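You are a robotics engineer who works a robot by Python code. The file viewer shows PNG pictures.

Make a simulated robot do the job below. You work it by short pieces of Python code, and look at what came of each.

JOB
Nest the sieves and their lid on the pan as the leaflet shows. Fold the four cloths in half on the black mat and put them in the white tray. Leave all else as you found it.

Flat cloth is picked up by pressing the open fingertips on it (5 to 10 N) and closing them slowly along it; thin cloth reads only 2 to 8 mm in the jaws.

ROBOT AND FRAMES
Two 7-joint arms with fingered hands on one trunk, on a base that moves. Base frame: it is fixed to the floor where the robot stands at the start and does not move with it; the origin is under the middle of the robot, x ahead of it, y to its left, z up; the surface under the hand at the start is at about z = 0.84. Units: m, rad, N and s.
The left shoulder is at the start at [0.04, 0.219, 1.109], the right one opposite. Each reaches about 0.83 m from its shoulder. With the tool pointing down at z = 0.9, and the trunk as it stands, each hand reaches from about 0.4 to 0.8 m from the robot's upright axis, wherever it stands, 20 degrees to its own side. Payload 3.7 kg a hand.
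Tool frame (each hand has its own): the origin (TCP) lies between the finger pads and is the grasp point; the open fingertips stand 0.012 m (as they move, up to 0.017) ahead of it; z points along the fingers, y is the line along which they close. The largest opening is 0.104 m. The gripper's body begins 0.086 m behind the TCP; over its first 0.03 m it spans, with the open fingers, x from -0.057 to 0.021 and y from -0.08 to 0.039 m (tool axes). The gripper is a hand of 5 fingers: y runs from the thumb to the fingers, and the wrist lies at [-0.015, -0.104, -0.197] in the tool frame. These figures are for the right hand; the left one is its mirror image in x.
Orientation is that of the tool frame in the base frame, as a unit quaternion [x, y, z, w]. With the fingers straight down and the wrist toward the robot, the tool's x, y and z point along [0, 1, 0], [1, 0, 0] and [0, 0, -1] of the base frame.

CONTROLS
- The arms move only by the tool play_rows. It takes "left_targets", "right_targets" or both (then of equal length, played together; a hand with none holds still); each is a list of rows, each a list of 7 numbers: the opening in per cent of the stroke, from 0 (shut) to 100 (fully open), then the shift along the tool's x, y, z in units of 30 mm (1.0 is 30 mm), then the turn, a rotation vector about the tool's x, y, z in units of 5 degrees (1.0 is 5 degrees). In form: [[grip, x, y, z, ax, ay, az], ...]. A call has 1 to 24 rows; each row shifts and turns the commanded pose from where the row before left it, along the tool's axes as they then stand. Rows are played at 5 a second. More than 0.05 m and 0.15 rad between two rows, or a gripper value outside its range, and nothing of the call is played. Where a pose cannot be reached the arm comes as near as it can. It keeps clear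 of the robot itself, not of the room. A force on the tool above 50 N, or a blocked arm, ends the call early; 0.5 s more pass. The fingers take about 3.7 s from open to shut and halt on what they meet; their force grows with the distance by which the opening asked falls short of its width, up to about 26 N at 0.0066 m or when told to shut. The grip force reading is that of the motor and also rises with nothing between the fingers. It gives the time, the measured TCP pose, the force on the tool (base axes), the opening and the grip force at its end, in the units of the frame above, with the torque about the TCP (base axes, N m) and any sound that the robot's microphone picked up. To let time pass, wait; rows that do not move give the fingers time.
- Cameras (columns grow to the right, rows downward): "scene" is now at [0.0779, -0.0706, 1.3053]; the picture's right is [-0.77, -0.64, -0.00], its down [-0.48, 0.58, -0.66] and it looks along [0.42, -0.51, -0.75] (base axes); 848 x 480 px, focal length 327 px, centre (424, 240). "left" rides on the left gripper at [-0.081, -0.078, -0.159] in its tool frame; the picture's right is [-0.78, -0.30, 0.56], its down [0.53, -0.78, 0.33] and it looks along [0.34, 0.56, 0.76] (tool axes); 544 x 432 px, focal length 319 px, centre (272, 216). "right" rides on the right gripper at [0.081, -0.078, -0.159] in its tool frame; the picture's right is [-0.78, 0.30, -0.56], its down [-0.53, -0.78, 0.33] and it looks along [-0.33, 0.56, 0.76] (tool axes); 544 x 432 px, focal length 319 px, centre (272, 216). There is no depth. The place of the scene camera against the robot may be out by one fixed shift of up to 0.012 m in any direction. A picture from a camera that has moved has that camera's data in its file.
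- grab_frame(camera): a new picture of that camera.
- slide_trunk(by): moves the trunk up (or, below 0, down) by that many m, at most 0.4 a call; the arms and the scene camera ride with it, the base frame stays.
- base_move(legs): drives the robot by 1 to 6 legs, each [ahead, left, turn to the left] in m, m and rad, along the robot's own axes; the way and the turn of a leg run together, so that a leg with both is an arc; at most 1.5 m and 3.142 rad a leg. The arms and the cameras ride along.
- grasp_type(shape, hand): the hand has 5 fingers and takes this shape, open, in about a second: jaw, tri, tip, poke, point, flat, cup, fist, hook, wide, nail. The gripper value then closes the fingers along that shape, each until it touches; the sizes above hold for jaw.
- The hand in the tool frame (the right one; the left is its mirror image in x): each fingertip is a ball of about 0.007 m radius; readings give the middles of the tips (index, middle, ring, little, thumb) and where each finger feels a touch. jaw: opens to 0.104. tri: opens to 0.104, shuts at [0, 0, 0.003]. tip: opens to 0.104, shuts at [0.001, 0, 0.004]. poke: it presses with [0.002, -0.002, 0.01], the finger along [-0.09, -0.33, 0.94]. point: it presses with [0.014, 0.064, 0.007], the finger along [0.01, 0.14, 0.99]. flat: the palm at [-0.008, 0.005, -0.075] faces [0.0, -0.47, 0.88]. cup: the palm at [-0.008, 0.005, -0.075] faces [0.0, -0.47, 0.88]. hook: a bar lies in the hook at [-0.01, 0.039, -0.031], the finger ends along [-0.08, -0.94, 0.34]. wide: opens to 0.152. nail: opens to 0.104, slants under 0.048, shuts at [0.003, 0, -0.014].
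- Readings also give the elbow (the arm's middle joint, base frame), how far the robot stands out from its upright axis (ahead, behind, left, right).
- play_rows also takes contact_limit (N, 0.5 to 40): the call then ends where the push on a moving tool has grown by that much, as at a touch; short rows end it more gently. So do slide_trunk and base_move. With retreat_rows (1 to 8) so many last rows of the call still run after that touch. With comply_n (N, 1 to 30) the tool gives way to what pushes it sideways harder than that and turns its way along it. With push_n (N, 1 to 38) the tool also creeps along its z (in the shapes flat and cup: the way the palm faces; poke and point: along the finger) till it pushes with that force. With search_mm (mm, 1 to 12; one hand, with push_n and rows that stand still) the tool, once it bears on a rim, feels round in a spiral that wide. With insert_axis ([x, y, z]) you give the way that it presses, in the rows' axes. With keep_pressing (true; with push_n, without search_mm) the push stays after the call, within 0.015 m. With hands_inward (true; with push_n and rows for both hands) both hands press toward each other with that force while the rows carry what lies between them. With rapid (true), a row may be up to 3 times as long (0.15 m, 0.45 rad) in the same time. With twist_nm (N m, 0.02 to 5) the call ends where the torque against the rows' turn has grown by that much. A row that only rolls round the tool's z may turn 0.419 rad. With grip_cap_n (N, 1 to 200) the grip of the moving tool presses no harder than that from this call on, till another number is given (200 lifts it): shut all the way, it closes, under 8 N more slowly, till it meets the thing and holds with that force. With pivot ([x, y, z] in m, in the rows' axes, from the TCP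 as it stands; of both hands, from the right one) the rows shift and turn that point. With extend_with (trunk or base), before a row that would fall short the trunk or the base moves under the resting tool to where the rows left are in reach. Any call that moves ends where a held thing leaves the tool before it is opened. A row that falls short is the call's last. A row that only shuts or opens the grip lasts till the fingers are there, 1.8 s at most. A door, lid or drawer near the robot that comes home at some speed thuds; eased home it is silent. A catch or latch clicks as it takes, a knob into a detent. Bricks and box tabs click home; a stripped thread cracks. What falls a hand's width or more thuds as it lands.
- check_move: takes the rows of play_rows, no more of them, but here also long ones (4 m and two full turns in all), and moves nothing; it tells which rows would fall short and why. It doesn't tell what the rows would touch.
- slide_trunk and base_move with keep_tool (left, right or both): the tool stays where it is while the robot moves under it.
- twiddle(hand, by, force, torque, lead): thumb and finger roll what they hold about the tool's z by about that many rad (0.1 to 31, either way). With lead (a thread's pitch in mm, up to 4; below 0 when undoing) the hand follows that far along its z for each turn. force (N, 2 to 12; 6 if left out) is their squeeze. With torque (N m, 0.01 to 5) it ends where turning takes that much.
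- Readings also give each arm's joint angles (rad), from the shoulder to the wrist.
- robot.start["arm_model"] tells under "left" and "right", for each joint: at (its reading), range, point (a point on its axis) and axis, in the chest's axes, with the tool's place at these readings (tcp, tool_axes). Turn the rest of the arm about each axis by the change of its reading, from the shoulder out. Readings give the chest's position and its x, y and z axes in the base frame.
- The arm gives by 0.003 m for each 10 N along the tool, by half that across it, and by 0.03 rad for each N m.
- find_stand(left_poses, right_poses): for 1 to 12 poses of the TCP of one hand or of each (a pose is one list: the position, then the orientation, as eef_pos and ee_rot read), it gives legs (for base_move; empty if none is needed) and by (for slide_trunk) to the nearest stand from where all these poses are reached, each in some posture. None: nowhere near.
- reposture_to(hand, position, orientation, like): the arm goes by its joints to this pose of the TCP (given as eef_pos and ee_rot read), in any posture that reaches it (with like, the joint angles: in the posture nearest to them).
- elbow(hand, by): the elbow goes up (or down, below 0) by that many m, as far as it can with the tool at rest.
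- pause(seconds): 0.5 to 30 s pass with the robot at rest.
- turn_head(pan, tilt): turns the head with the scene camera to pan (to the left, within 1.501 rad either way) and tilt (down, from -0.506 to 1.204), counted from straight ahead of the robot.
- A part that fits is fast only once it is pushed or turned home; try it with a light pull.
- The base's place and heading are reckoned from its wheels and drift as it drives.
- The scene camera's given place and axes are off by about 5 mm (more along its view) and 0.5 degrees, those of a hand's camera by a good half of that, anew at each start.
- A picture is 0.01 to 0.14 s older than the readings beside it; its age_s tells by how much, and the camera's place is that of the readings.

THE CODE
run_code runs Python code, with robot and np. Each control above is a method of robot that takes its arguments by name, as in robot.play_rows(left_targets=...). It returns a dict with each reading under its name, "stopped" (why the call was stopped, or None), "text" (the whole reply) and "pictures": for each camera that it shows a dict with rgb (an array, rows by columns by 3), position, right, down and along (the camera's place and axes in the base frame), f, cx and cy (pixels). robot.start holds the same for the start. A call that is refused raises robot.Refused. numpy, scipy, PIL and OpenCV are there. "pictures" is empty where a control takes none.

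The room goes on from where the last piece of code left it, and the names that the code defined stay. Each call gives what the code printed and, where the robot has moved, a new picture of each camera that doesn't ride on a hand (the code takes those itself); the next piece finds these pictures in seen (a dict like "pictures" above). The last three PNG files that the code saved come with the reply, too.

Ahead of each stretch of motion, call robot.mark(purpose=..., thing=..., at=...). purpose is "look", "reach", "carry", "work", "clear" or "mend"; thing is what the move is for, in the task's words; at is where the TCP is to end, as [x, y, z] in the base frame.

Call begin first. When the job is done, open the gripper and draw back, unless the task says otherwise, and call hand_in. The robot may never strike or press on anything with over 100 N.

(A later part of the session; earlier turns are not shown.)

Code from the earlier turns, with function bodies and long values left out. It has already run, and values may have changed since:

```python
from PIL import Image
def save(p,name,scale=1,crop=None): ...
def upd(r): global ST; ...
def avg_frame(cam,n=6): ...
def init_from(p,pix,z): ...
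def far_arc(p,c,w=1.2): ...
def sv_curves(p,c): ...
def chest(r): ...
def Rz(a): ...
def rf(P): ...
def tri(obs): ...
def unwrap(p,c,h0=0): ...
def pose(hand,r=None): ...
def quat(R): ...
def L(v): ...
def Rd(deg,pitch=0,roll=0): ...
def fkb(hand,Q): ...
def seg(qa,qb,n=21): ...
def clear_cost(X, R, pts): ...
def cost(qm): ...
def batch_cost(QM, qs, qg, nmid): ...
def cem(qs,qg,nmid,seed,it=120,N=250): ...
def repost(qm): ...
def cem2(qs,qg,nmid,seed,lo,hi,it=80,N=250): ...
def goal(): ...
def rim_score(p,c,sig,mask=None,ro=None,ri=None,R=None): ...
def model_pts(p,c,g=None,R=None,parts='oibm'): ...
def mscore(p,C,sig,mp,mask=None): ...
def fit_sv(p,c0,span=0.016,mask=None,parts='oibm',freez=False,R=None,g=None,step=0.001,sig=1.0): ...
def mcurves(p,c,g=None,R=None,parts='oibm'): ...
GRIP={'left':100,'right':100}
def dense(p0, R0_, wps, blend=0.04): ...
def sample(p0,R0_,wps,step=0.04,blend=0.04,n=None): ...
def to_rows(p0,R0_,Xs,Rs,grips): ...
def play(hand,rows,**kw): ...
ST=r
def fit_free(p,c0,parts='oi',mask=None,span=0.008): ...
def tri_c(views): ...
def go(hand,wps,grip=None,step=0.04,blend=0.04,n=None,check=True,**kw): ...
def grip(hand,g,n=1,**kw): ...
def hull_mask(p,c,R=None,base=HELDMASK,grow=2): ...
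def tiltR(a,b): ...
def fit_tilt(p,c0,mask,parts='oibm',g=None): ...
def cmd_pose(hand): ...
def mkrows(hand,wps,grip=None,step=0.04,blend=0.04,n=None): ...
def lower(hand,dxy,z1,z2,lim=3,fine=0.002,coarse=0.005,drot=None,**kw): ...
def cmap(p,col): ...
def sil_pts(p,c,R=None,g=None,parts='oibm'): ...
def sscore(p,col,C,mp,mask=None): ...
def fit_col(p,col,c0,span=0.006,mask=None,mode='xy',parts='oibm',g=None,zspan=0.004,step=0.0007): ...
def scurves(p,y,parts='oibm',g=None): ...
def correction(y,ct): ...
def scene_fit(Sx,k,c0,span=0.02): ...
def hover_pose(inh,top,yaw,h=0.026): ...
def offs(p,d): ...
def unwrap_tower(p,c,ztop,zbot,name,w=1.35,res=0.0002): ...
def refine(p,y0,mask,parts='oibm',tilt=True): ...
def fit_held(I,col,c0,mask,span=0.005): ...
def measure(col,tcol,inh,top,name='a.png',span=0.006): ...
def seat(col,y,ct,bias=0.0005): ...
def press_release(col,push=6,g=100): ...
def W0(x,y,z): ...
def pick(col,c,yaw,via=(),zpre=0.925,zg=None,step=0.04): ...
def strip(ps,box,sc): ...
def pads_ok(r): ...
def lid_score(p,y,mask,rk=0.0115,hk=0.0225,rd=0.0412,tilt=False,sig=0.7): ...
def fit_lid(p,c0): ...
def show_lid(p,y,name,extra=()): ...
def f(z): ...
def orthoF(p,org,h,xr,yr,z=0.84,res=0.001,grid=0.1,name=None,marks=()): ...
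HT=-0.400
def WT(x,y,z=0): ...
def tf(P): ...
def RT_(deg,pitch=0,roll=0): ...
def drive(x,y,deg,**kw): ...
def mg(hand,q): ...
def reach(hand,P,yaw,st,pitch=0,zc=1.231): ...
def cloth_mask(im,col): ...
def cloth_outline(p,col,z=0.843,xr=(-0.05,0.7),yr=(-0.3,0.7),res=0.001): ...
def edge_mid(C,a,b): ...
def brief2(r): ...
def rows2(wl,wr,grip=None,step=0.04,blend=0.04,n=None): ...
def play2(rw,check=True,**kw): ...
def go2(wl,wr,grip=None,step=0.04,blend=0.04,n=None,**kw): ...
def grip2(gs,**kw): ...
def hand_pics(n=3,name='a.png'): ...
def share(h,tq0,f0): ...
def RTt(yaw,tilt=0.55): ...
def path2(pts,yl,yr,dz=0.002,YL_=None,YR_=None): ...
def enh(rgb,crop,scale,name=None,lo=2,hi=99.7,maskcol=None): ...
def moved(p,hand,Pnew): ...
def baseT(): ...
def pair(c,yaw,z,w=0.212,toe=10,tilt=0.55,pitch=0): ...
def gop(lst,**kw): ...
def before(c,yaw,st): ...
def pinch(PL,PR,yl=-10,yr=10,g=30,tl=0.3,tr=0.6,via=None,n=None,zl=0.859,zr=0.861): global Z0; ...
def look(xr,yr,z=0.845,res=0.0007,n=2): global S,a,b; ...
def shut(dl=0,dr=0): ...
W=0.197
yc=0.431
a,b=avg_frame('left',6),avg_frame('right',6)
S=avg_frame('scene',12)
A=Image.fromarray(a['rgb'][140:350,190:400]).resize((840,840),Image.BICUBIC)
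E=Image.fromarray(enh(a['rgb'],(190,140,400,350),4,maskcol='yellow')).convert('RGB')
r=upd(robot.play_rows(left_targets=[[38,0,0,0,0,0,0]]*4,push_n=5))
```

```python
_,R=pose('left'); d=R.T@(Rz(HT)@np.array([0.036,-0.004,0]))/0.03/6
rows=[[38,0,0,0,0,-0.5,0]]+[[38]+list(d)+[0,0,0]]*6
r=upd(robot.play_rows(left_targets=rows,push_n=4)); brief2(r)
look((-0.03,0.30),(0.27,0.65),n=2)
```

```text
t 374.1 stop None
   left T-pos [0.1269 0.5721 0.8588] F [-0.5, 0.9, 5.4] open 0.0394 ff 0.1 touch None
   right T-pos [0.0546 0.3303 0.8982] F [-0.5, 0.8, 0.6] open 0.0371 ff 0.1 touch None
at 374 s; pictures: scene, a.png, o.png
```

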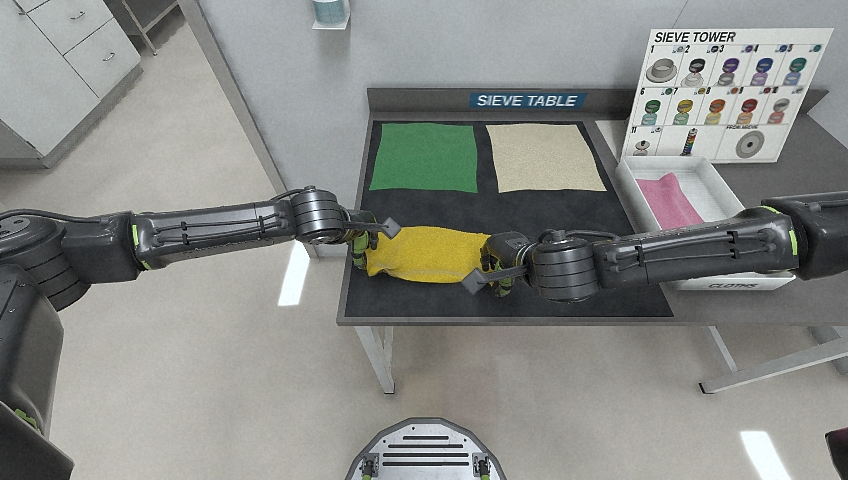

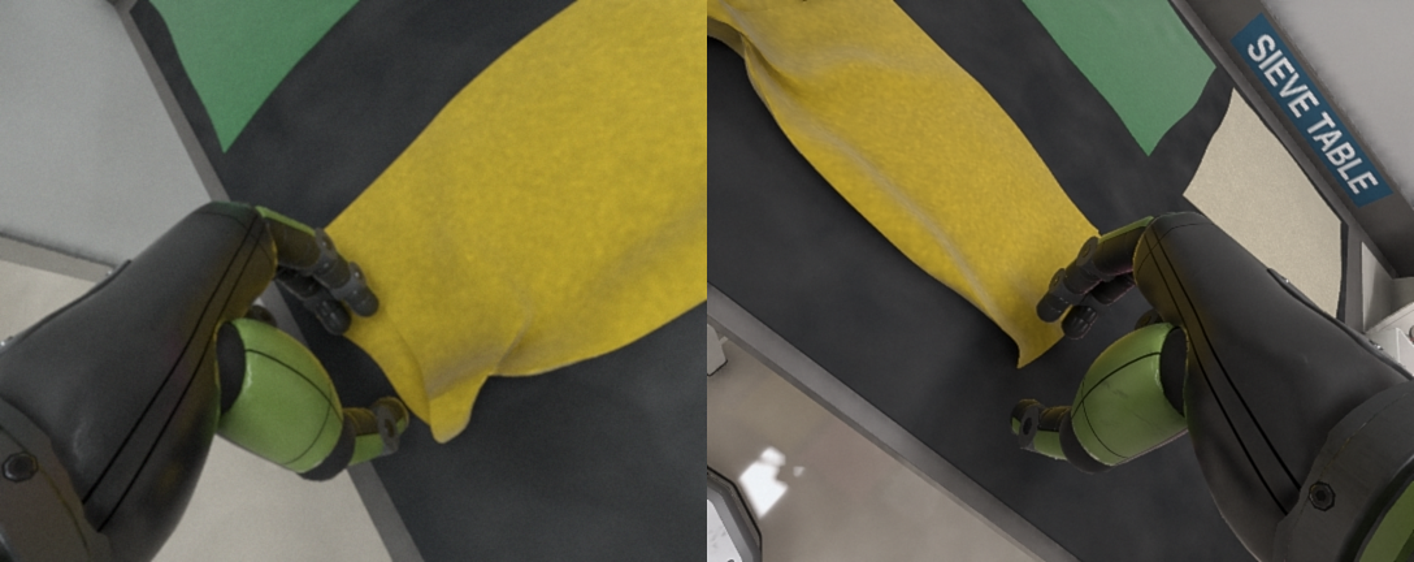

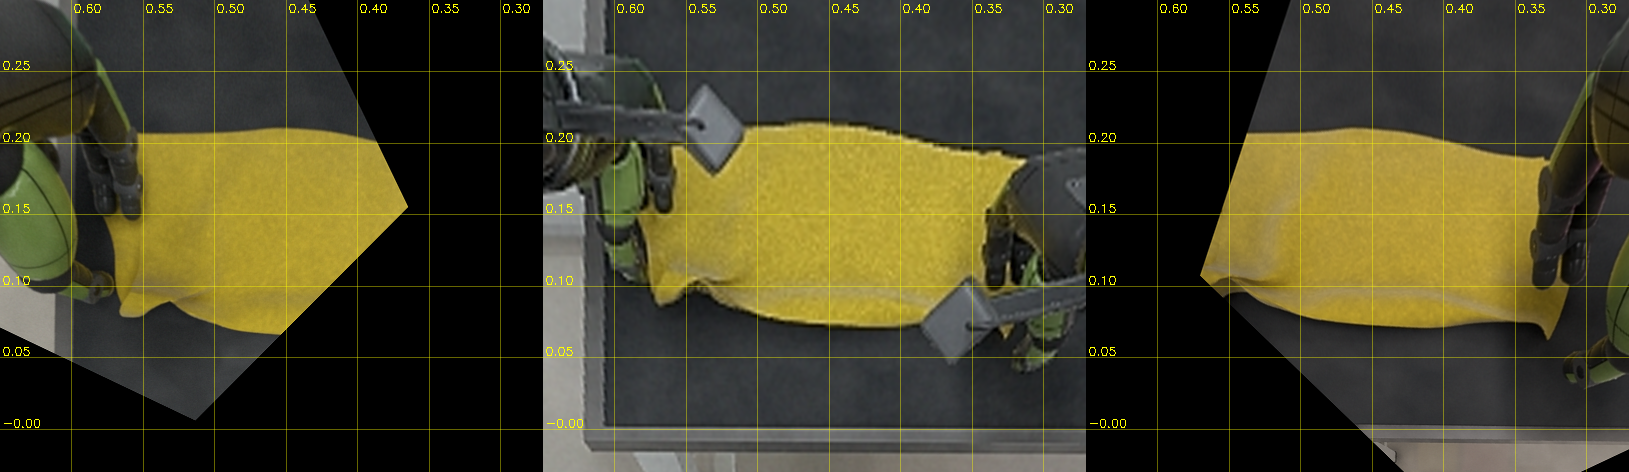

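```python
PL=np.array([0.092,0.540]); PR=np.array([0.081,0.343])
robot.mark(purpose='reach',thing='yellow cloth',at=L(WT(*PR,0.858)))
r=go2([(WT(0.122,0.57,0.887),RTt(-11,5)),(WT(*PL,0.887),RTt(-12,0)),(WT(*PL,0.859),RTt(-12,0))],[(WT(0.07,0.337,0.895),RTt(11,0.2)),(WT(*PR,0.885),RTt(12,0.2)),(WT(*PR,0.861),RTt(12,0.2))],grip=38,n=9,blend=0.012)
Z0={h:(np.array(ST[h+'_wrist_torque']),np.array(ST[h+'_contact_force'])) for h in ('left','right')}
r=grip2([38]*4,push_n=8); print([share(h,*Z0[h]) for h in Z0])
look((-0.03,0.30),(0.27,0.65),n=2)
```

```text
t 376.4 stop None
   left T-pos [0.0923 0.5408 0.8589] F [0.3, 0.4, 1.0] open 0.04 ff 0.0 touch None
   right T-pos [0.0811 0.3435 0.8616] F [-0.4, 0.9, 0.4] open 0.0371 ff 0.1 touch None
t 377.7 stop None
   left T-pos [0.0933 0.5404 0.8549] F [0.5, 0.5, 6.1] open 0.0412 ff 0.0 touch [None, None, None, None, [-0.0034, -0.0311, 0.0113]]
   right T-pos [0.0815 0.3438 0.8573] F [-1.1, -0.3, 7.9] open 0.0389 ff 0.0 touch [None, None, None, None, [0.0031, -0.0309, 0.0118]]
[(np.float64(5.1), array([0.0141, 0.0206])), (np.float64(7.5), array([0.0137, 0.0051]))]
at 378 s; pictures: scene, a.png, o.png
```

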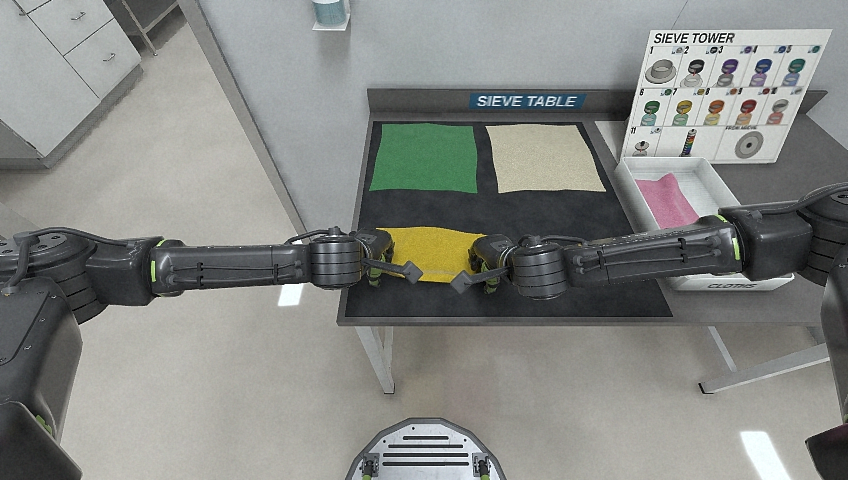

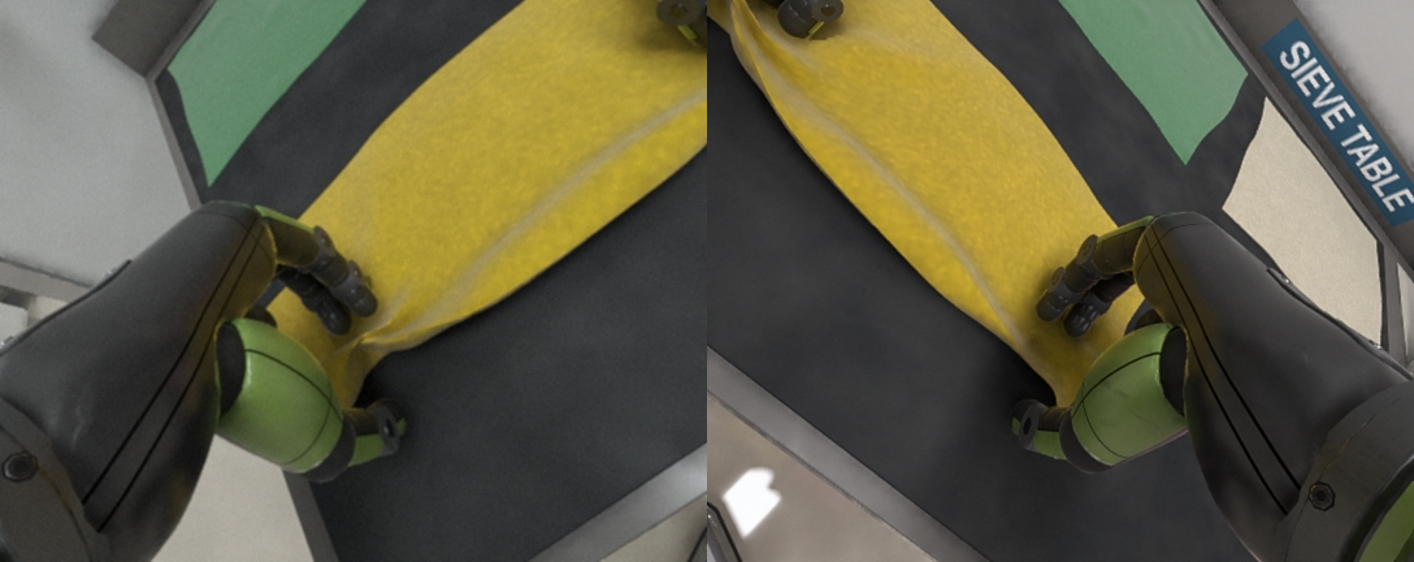

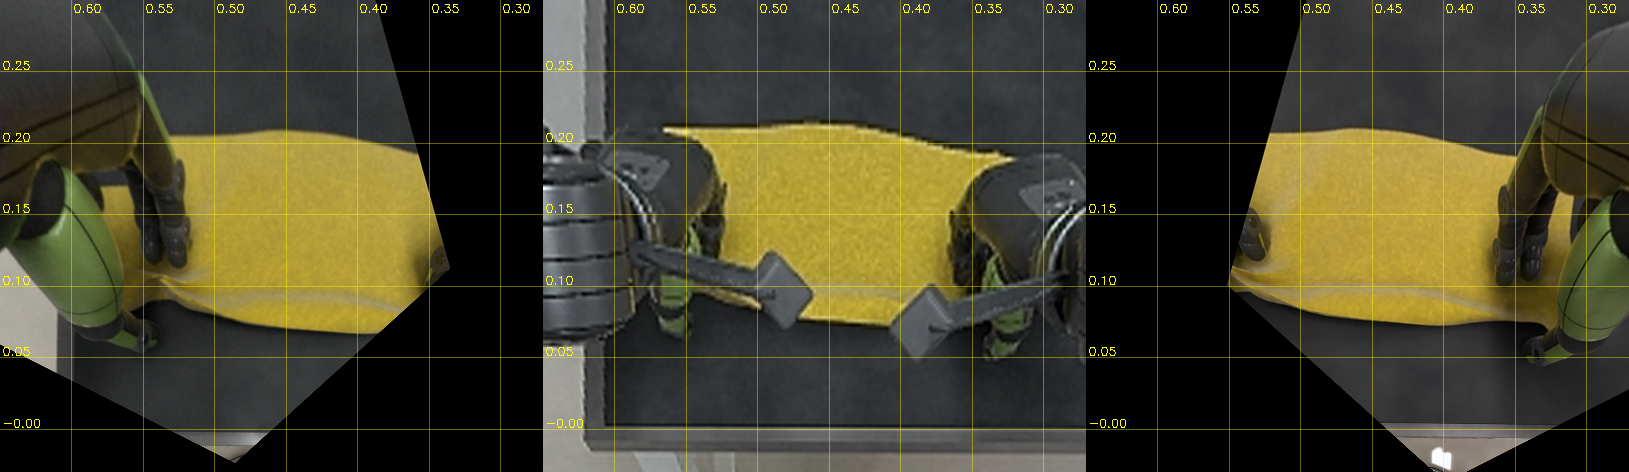

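```python
r=shut()
look((-0.03,0.30),(0.27,0.65),n=2)
```

```text
t 380.7 stop None
   left T-pos [0.0924 0.5398 0.8554] F [-0.7, 0.3, 8.6] open 0.0 ff 25.7 touch None
   right T-pos [0.081  0.3451 0.8577] F [-0.8, 1.6, 8.5] open 0.0 ff 26.1 touch None
[array([ 0.0022, -0.0005, -0.0095]), array([ 0.0033,  0.0033, -0.0095])]
at 381 s; pictures: scene, a.png, o.png
```

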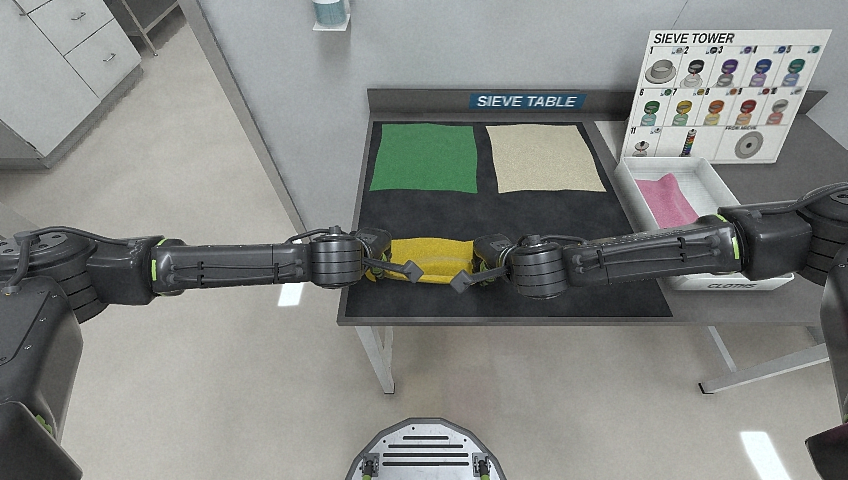

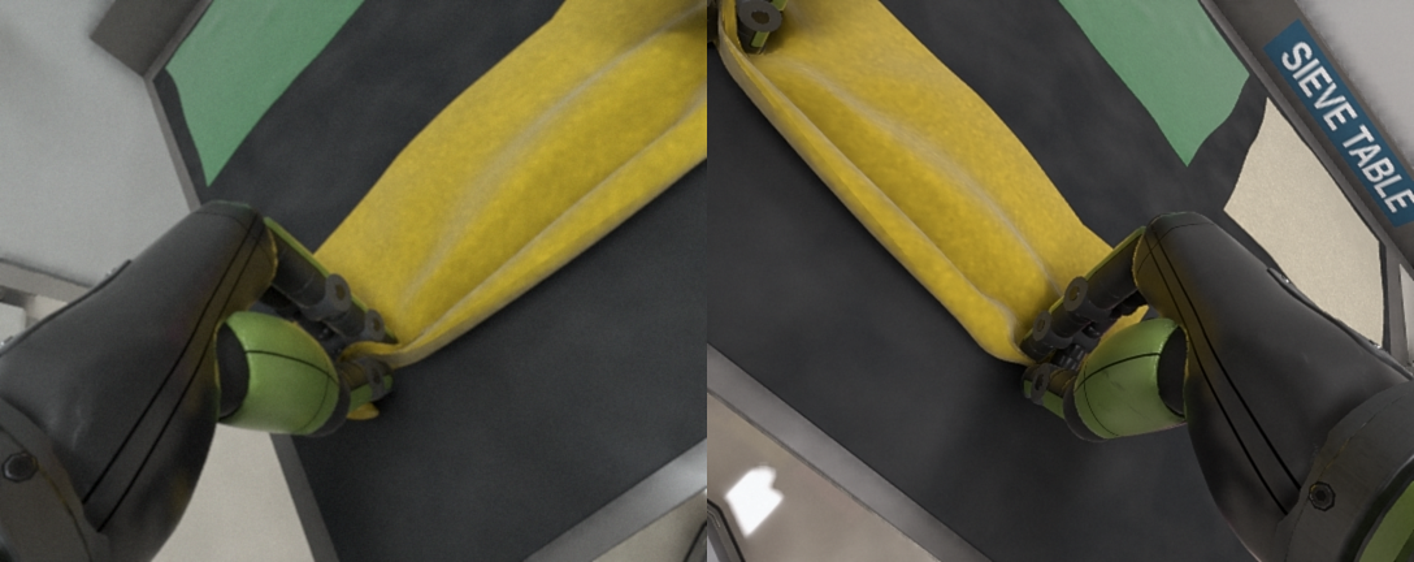

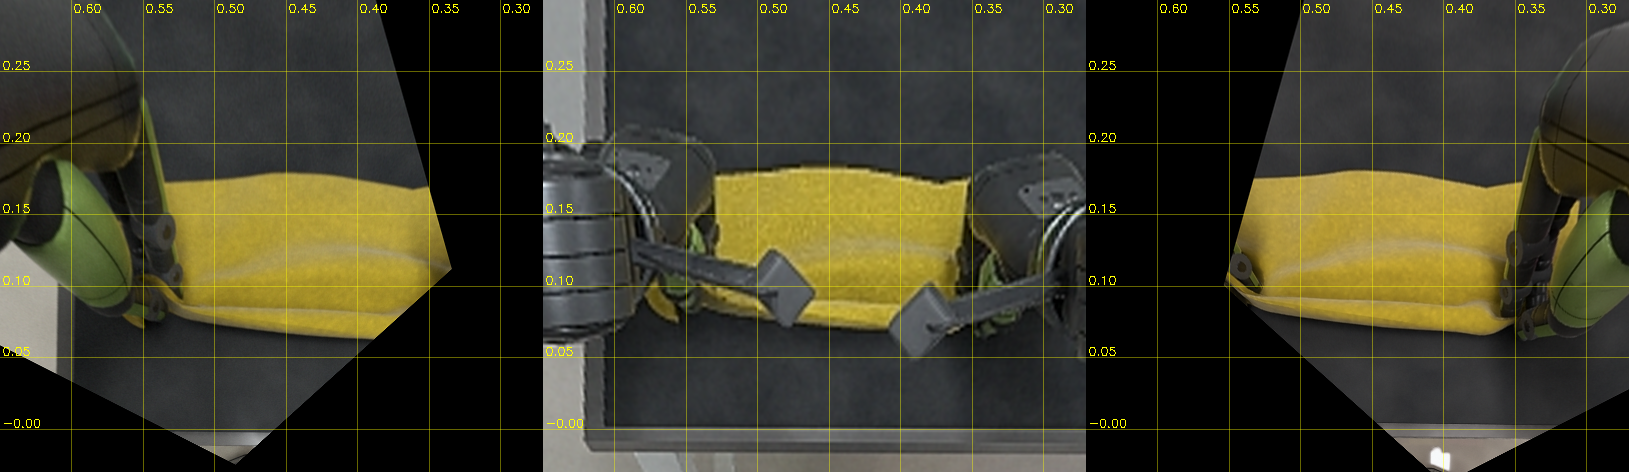

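```python
W=0.195; yc=0.442
for xe in (-0.03,-0.045,-0.06):
    lst=[pair((0.08,yc),0,0.93,w=W,toe=12),pair((0.03,yc),0,0.985,w=W,toe=12),pair((xe,yc),0,0.975,w=W,toe=12),pair((xe+0.005,yc),0,0.945,w=W,toe=12)]
    rw=rows2([p[0] for p in lst],[p[1] for p in lst],0,blend=0.03,n=14)
    c=robot.check_move(left_targets=rw['left'],right_targets=rw['right']); print(xe,c['text'][:400],'\n')
```

```text
-0.03 left hand would fall short: row 11, 12 (row 11: joint 4 at its end (1 is at the shoulder); short by 0.011 m and 0.0 rad; the last pose is in reach with the trunk moved by -0.2 m; with extend_with the robot looks for a place from which the rows are in reach)
right hand would fall short: row 11, 12 (row 11: joint 4 at its end (1 is at the shoulder); short by 0.019 m and 0.0 rad; the last pose is in  

-0.045 left hand would fall short: row 11, 12 (row 11: joint 4 at its end (1 is at the shoulder); short by 0.023 m and 0.0 rad; the last pose is in reach with the trunk moved by -0.25 m; with extend_with the robot looks for a place from which the rows are in reach)
right hand would fall short: row 10, 11, 12 (row 10: joint 4 at its end (1 is at the shoulder); short by 0.011 m and 0.0 rad; the last pose i 

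-0.06 left hand would fall short: row 10, 11, 12 (row 10: joint 4 at its end (1 is at the shoulder); short by 0.014 m and 0.0 rad; the last pose is in reach with the trunk moved by -0.25 m; with extend_with the robot looks for a place from which the rows are in reach)
right hand would fall short: row 10, 11, 12 (row 10: joint 4 at its end (1 is at the shoulder); short by 0.022 m and 0.0 rad; the last po
at 381 s; pictures: scene
```

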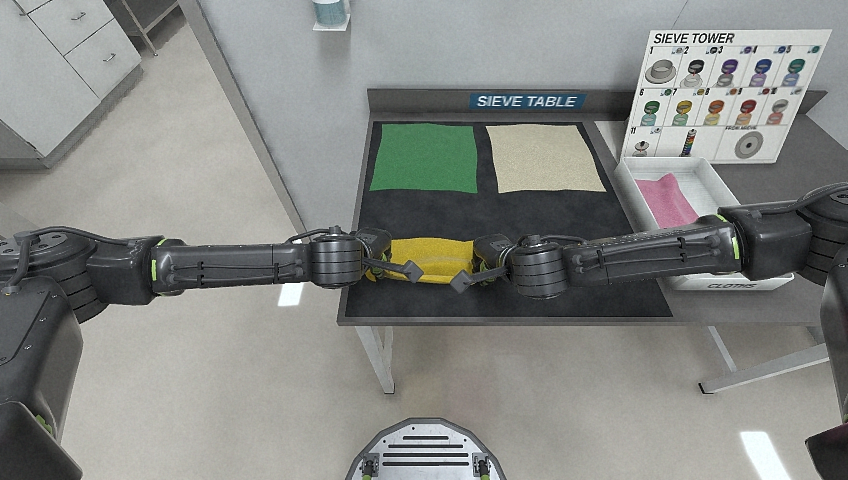

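```python
for xe,pt in ((-0.04,-20),(-0.05,-25),(-0.06,-30)):
    lst=[pair((0.08,yc),0,0.93,w=W,toe=12),pair((0.03,yc),0,0.985,w=W,toe=12,pitch=pt*0.7),pair((xe,yc),0,0.975,w=W,toe=12,pitch=pt),pair((xe+0.005,yc),0,0.935,w=W,toe=12,pitch=pt),pair((0.06,yc),0,0.90,w=W,toe=12,pitch=pt*0.7),pair((0.16,yc),0,0.862,w=W,toe=12)]
    rw=rows2([p[0] for p in lst],[p[1] for p in lst],0,blend=0.03,n=22)
    c=robot.check_move(left_targets=rw['left'],right_targets=rw['right']); print(xe,c['text'][:300],'\n')
```

```text
-0.04 every row is in reach
left fingertips at the last pose, as now bent (base frame): [[0.47, 0.362, 0.857], [0.479, 0.379, 0.857], [0.484, 0.396, 0.924], [0.49, 0.405, 0.93], [0.467, 0.376, 0.857]]
right fingertips at the last pose, as now bent (base frame): [[0.404, 0.2, 0.861], [0.4, 0.183, 0.862], [ 

-0.05 every row is in reach
left fingertips at the last pose, as now bent (base frame): [[0.471, 0.362, 0.857], [0.479, 0.379, 0.857], [0.484, 0.395, 0.924], [0.49, 0.404, 0.93], [0.467, 0.376, 0.857]]
right fingertips at the last pose, as now bent (base frame): [[0.404, 0.2, 0.861], [0.4, 0.183, 0.862],  

-0.06 every row is in reach
left fingertips at the last pose, as now bent (base frame): [[0.47, 0.362, 0.857], [0.479, 0.379, 0.857], [0.484, 0.396, 0.925], [0.49, 0.405, 0.931], [0.467, 0.376, 0.858]]
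right fingertips at the last pose, as now bent (base frame): [[0.404, 0.2, 0.861], [0.4, 0.183, 0.862],
at 381 s; pictures: scene
```

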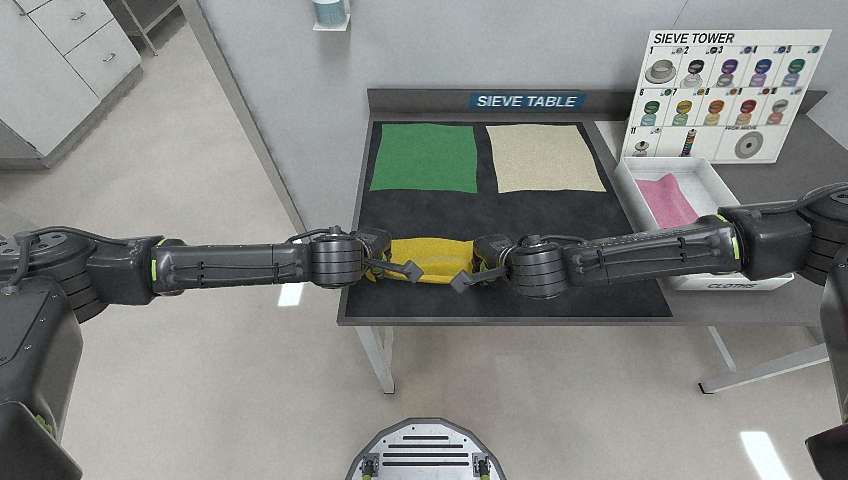

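```python
robot.mark(purpose='mend',thing='yellow cloth',at=L(WT(0.17,0.345,0.863)))
lst=[pair((0.08,yc),0,0.92,w=W+0.002,toe=12),pair((0.03,yc),0,0.98,w=W,toe=12,pitch=-17),pair((-0.055,yc),0,0.965,w=W,toe=12,pitch=-26)]
r=gop(lst,grip=0,n=13,blend=0.03)
a,b=hand_pics(2,'a.png'); S=avg_frame('scene',3); save(S,'s.png',5,(320,230,540,400))
```

```text
t 383.8 stop None
   left T-pos [-0.055   0.5393  0.9646] F [-0.5, 0.0, 1.0] open 0.0 ff 26.5 touch None
   right T-pos [-0.0542  0.3441  0.9682] F [-0.3, 1.4, 0.4] open 0.0 ff 25.7 touch None
at 385 s; pictures: scene, a.png, s.png
```

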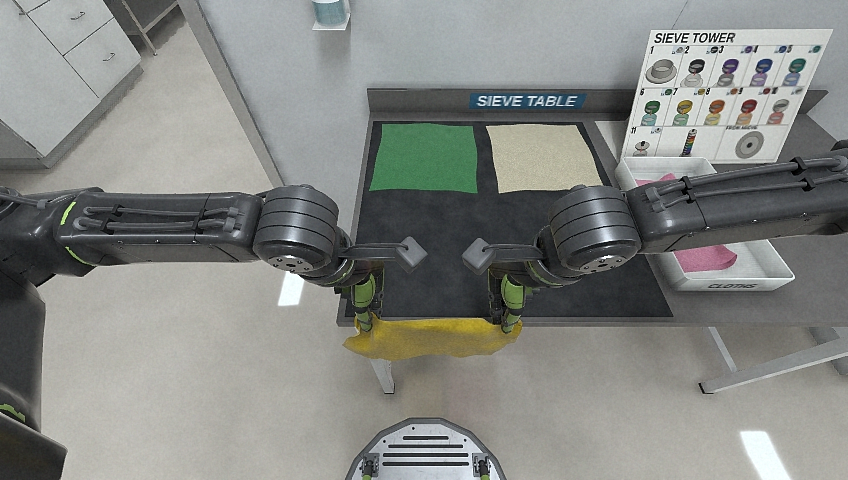

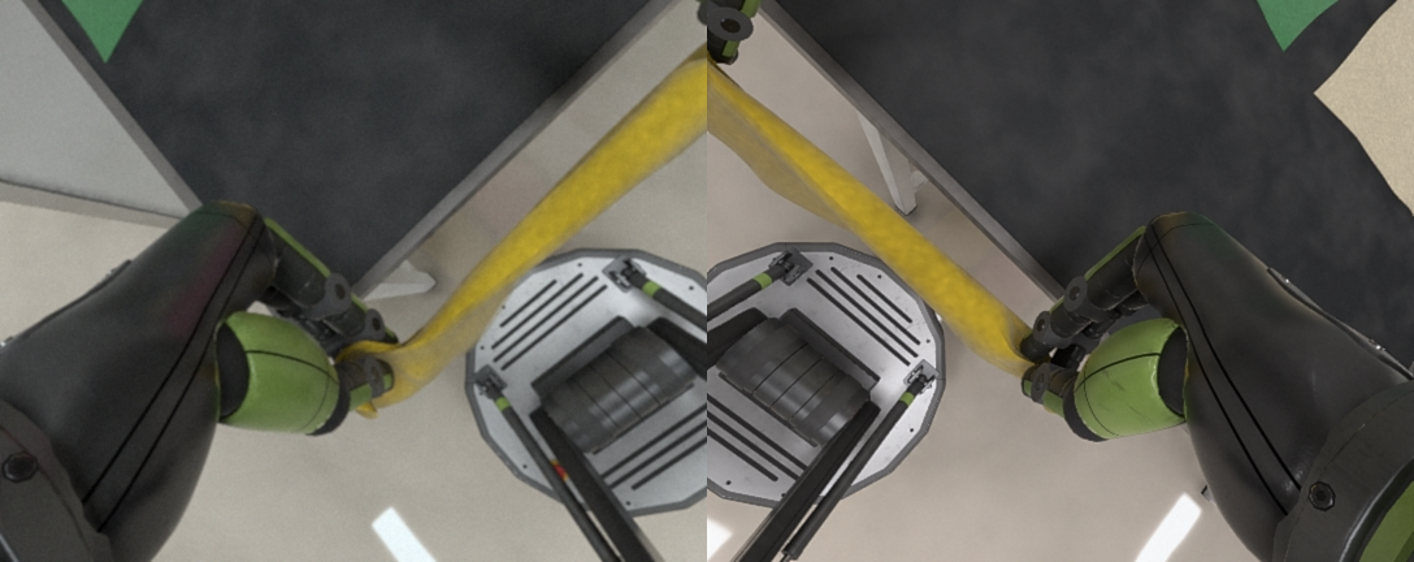

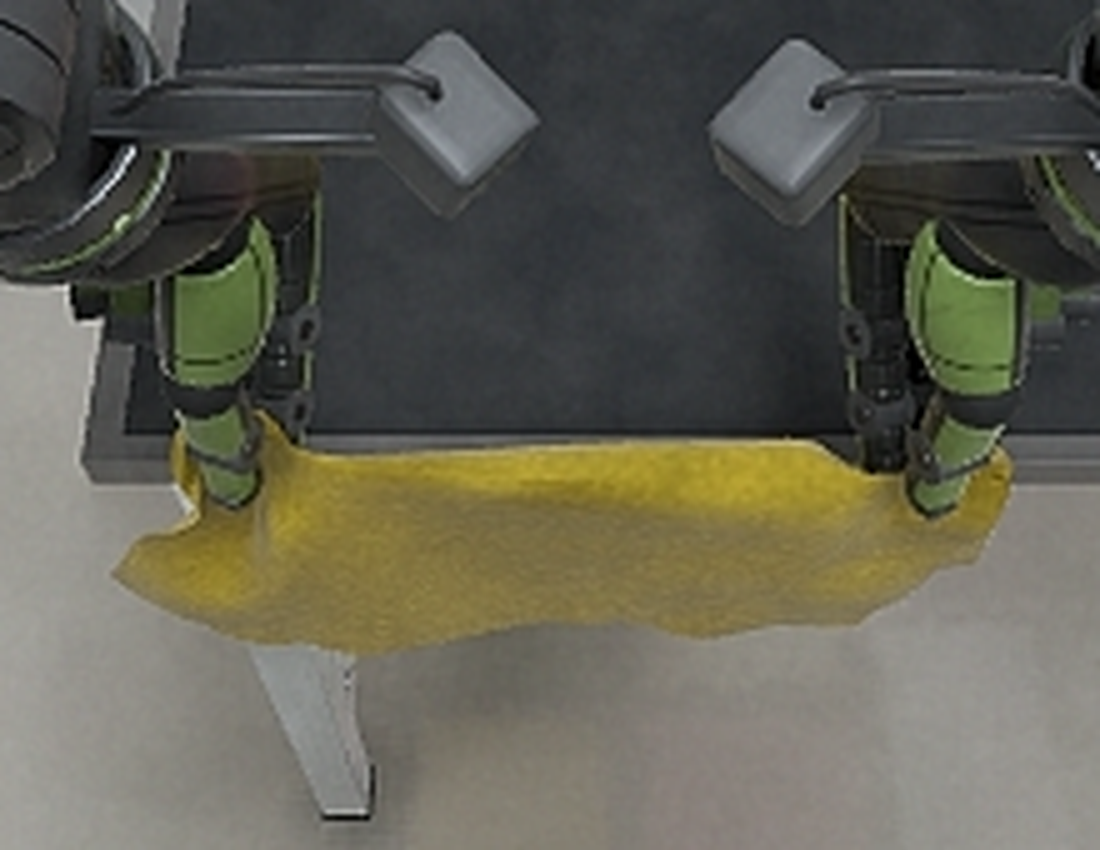

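```python
lst=[pair((-0.048,yc),0,0.918,w=W,toe=12,pitch=-24),pair((0.05,yc),0,0.895,w=W,toe=12,pitch=-14),pair((0.17,yc),0,0.861,w=W,toe=12)]
r=gop(lst,grip=0,n=16,blend=0.03)
look((-0.03,0.30),(0.27,0.65),n=2); save(S,'s.png',6,(345,215,525,320))
```

```text
t 388.3 stop None
   left T-pos [0.171  0.539  0.8613] F [-0.4, -1.1, 0.8] open 0.0 ff 25.5 touch None
   right T-pos [0.1701 0.3451 0.8638] F [0.1, 2.2, 0.8] open 0.0 ff 25.8 touch None
at 389 s; pictures: scene, a.png, o.png, s.png
```

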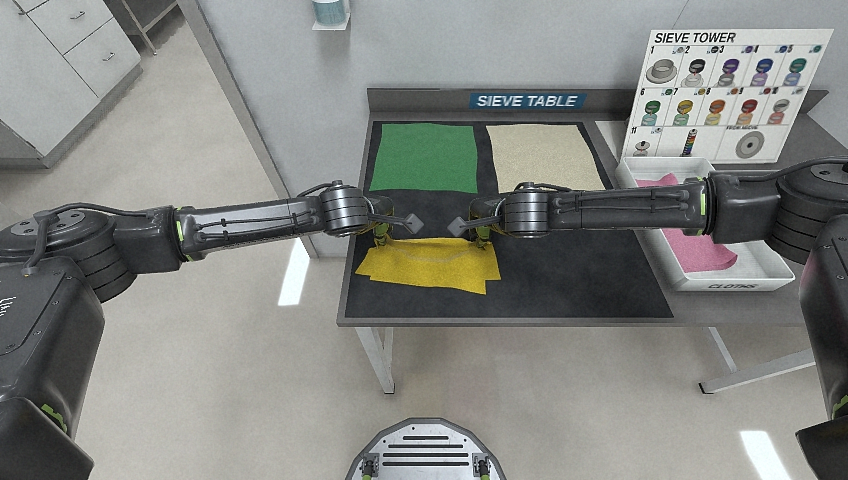

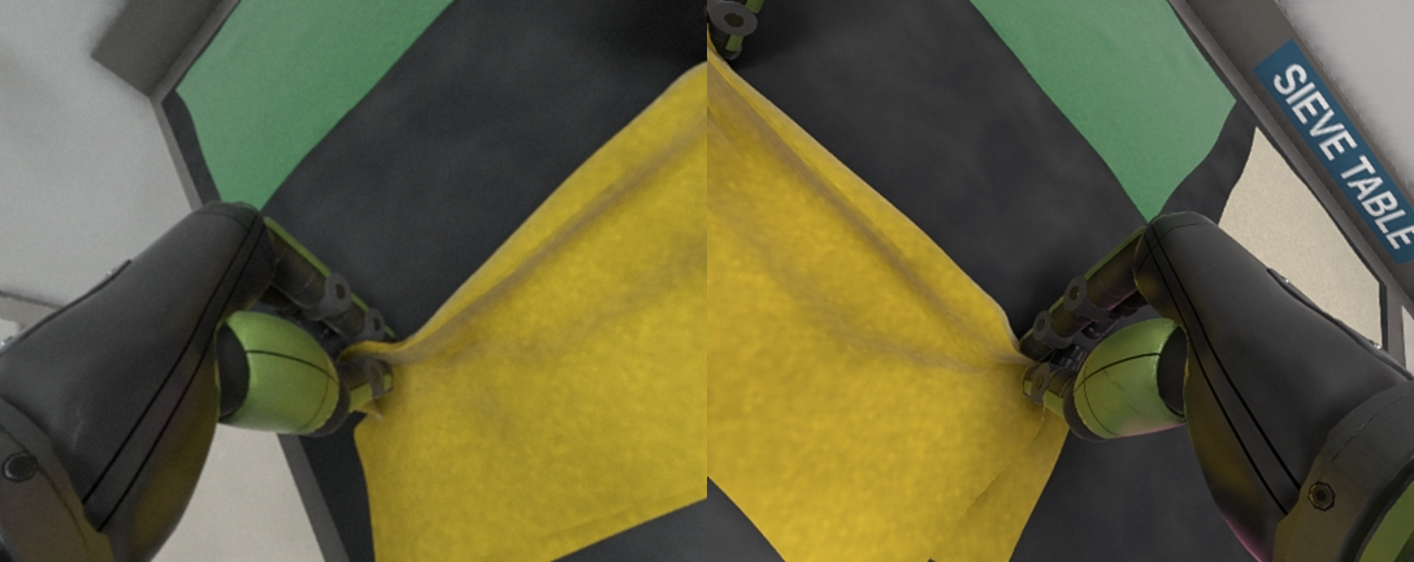

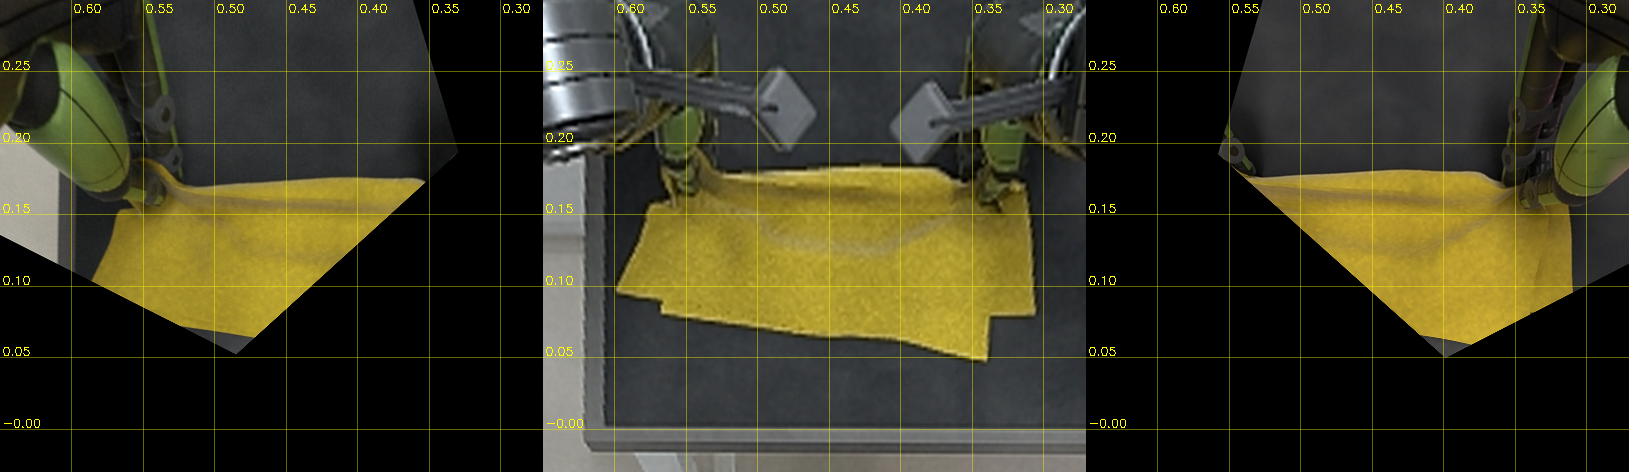

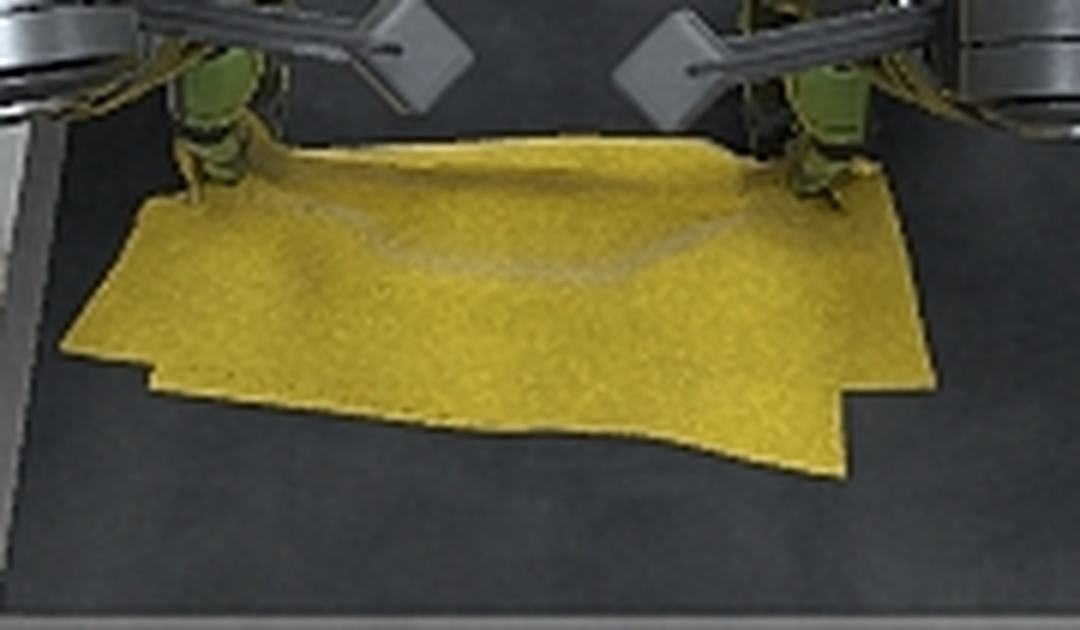

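```python
robot.mark(purpose='clear',thing='yellow cloth',at=L(WT(0.172,0.345,0.89)))
r=go2([(WT(0.171,0.539,0.861),RTt(-12))],[(WT(0.18,0.345,0.866),RTt(12))],grip=dict(left=lambda f:34*f,right=lambda f:24*f),n=6)
r=go2([(WT(0.175,0.539,0.895),RTt(-12))],[(WT(0.178,0.345,0.897),RTt(12))],grip=dict(left=36,right=lambda f:24+14*f),n=4)
look((-0.03,0.30),(0.27,0.65),n=2); save(S,'s.png',6,(345,215,525,320))
```

```text
t 390.6 stop None
   left T-pos [0.1707 0.5391 0.8612] F [0.2, 0.5, 0.9] open 0.0351 ff 0.0 touch None
   right T-pos [0.1802 0.3452 0.8668] F [-0.5, 0.6, 0.3] open 0.0241 ff 0.1 touch None
t 391.9 stop None
   left T-pos [0.1756 0.5388 0.8951] F [0.4, 0.1, 0.8] open 0.038 ff 0.1 touch None
   right T-pos [0.1778 0.3445 0.8969] F [-0.4, 0.7, 0.3] open 0.0394 ff 0.1 touch None
at 392 s; pictures: scene, a.png, o.png, s.png
```

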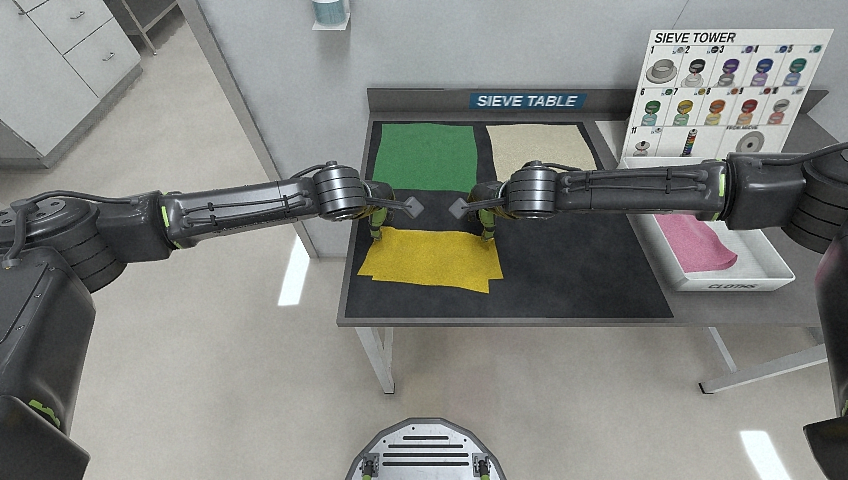

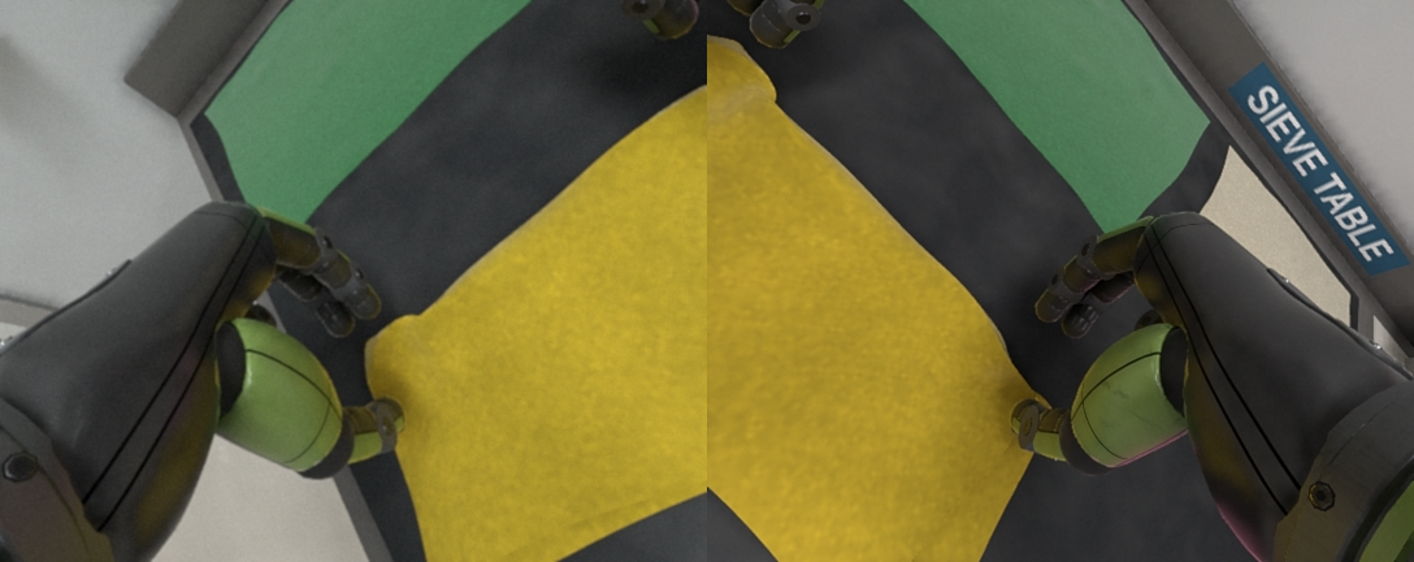

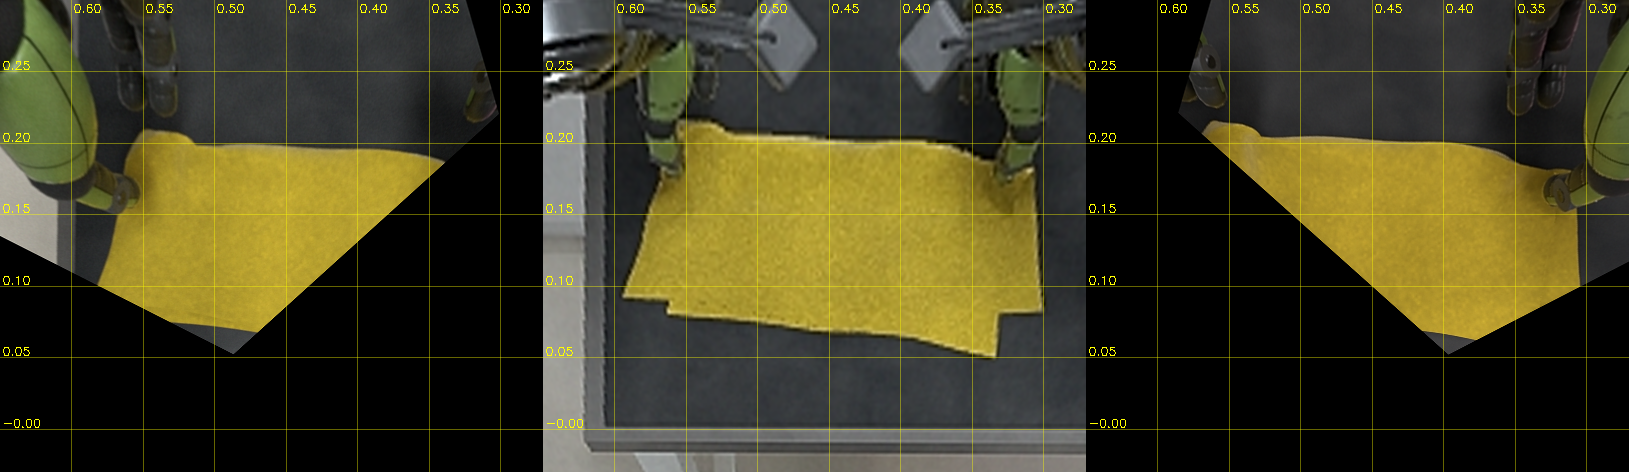

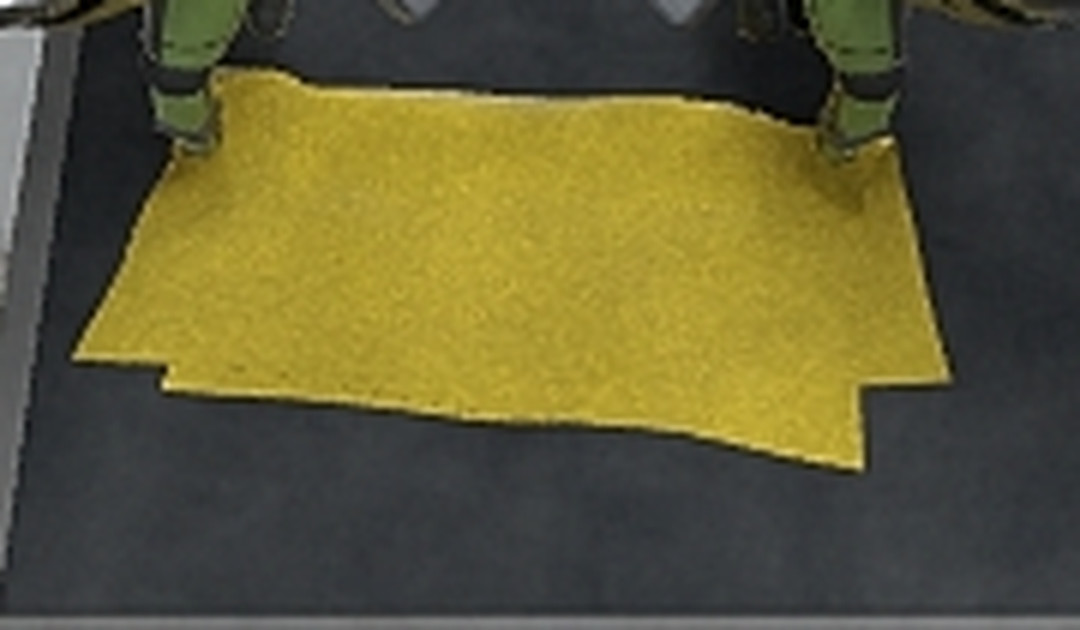

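```python
PL=np.array([0.2025,0.531]); PR=np.array([0.172,0.350])
robot.mark(purpose='reach',thing='yellow cloth',at=L(WT(*PR,0.858)))
r=go2([(WT(*PL,0.885),RTt(-12,0.7)),(WT(*PL,0.859),RTt(-12,0.7))],[(WT(*PR,0.887),RTt(12,1.0)),(WT(*PR,0.861),RTt(12,1.0))],grip=dict(left=36,right=48),n=6,blend=0.012)
Z0={h:(np.array(ST[h+'_wrist_torque']),np.array(ST[h+'_contact_force'])) for h in ('left','right')}
r=play2({h:[[GRIP[h],0,0,0,0,0,0]]*4 for h in Z0},check=False,push_n=8); print([share(h,*Z0[h]) for h in Z0])
look((-0.03,0.30),(0.27,0.65),n=2)
```

```text
t 393.5 stop None
   left T-pos [0.2031 0.5303 0.8594] F [0.3, 0.1, 1.1] open 0.038 ff 0.0 touch None
   right T-pos [0.1726 0.3496 0.8606] F [-0.3, 0.6, 0.8] open 0.0484 ff 0.1 touch None
t 394.8 stop None
   left T-pos [0.2032 0.5302 0.8553] F [0.3, 0.6, 9.1] open 0.0374 ff 0.0 touch None
   right T-pos [0.1726 0.3502 0.8579] F [-0.4, 0.4, 7.2] open 0.0496 ff 0.0 touch [[0.0136, 0.0345, 0.0116], [-0.0096, 0.0304, 0.0115], None, None, None]
[(np.float64(8.0), array([ 0.0027, -0.0277])), (np.float64(6.4), array([-0.0016,  0.0229]))]
at 395 s; pictures: scene, a.png, o.png
```

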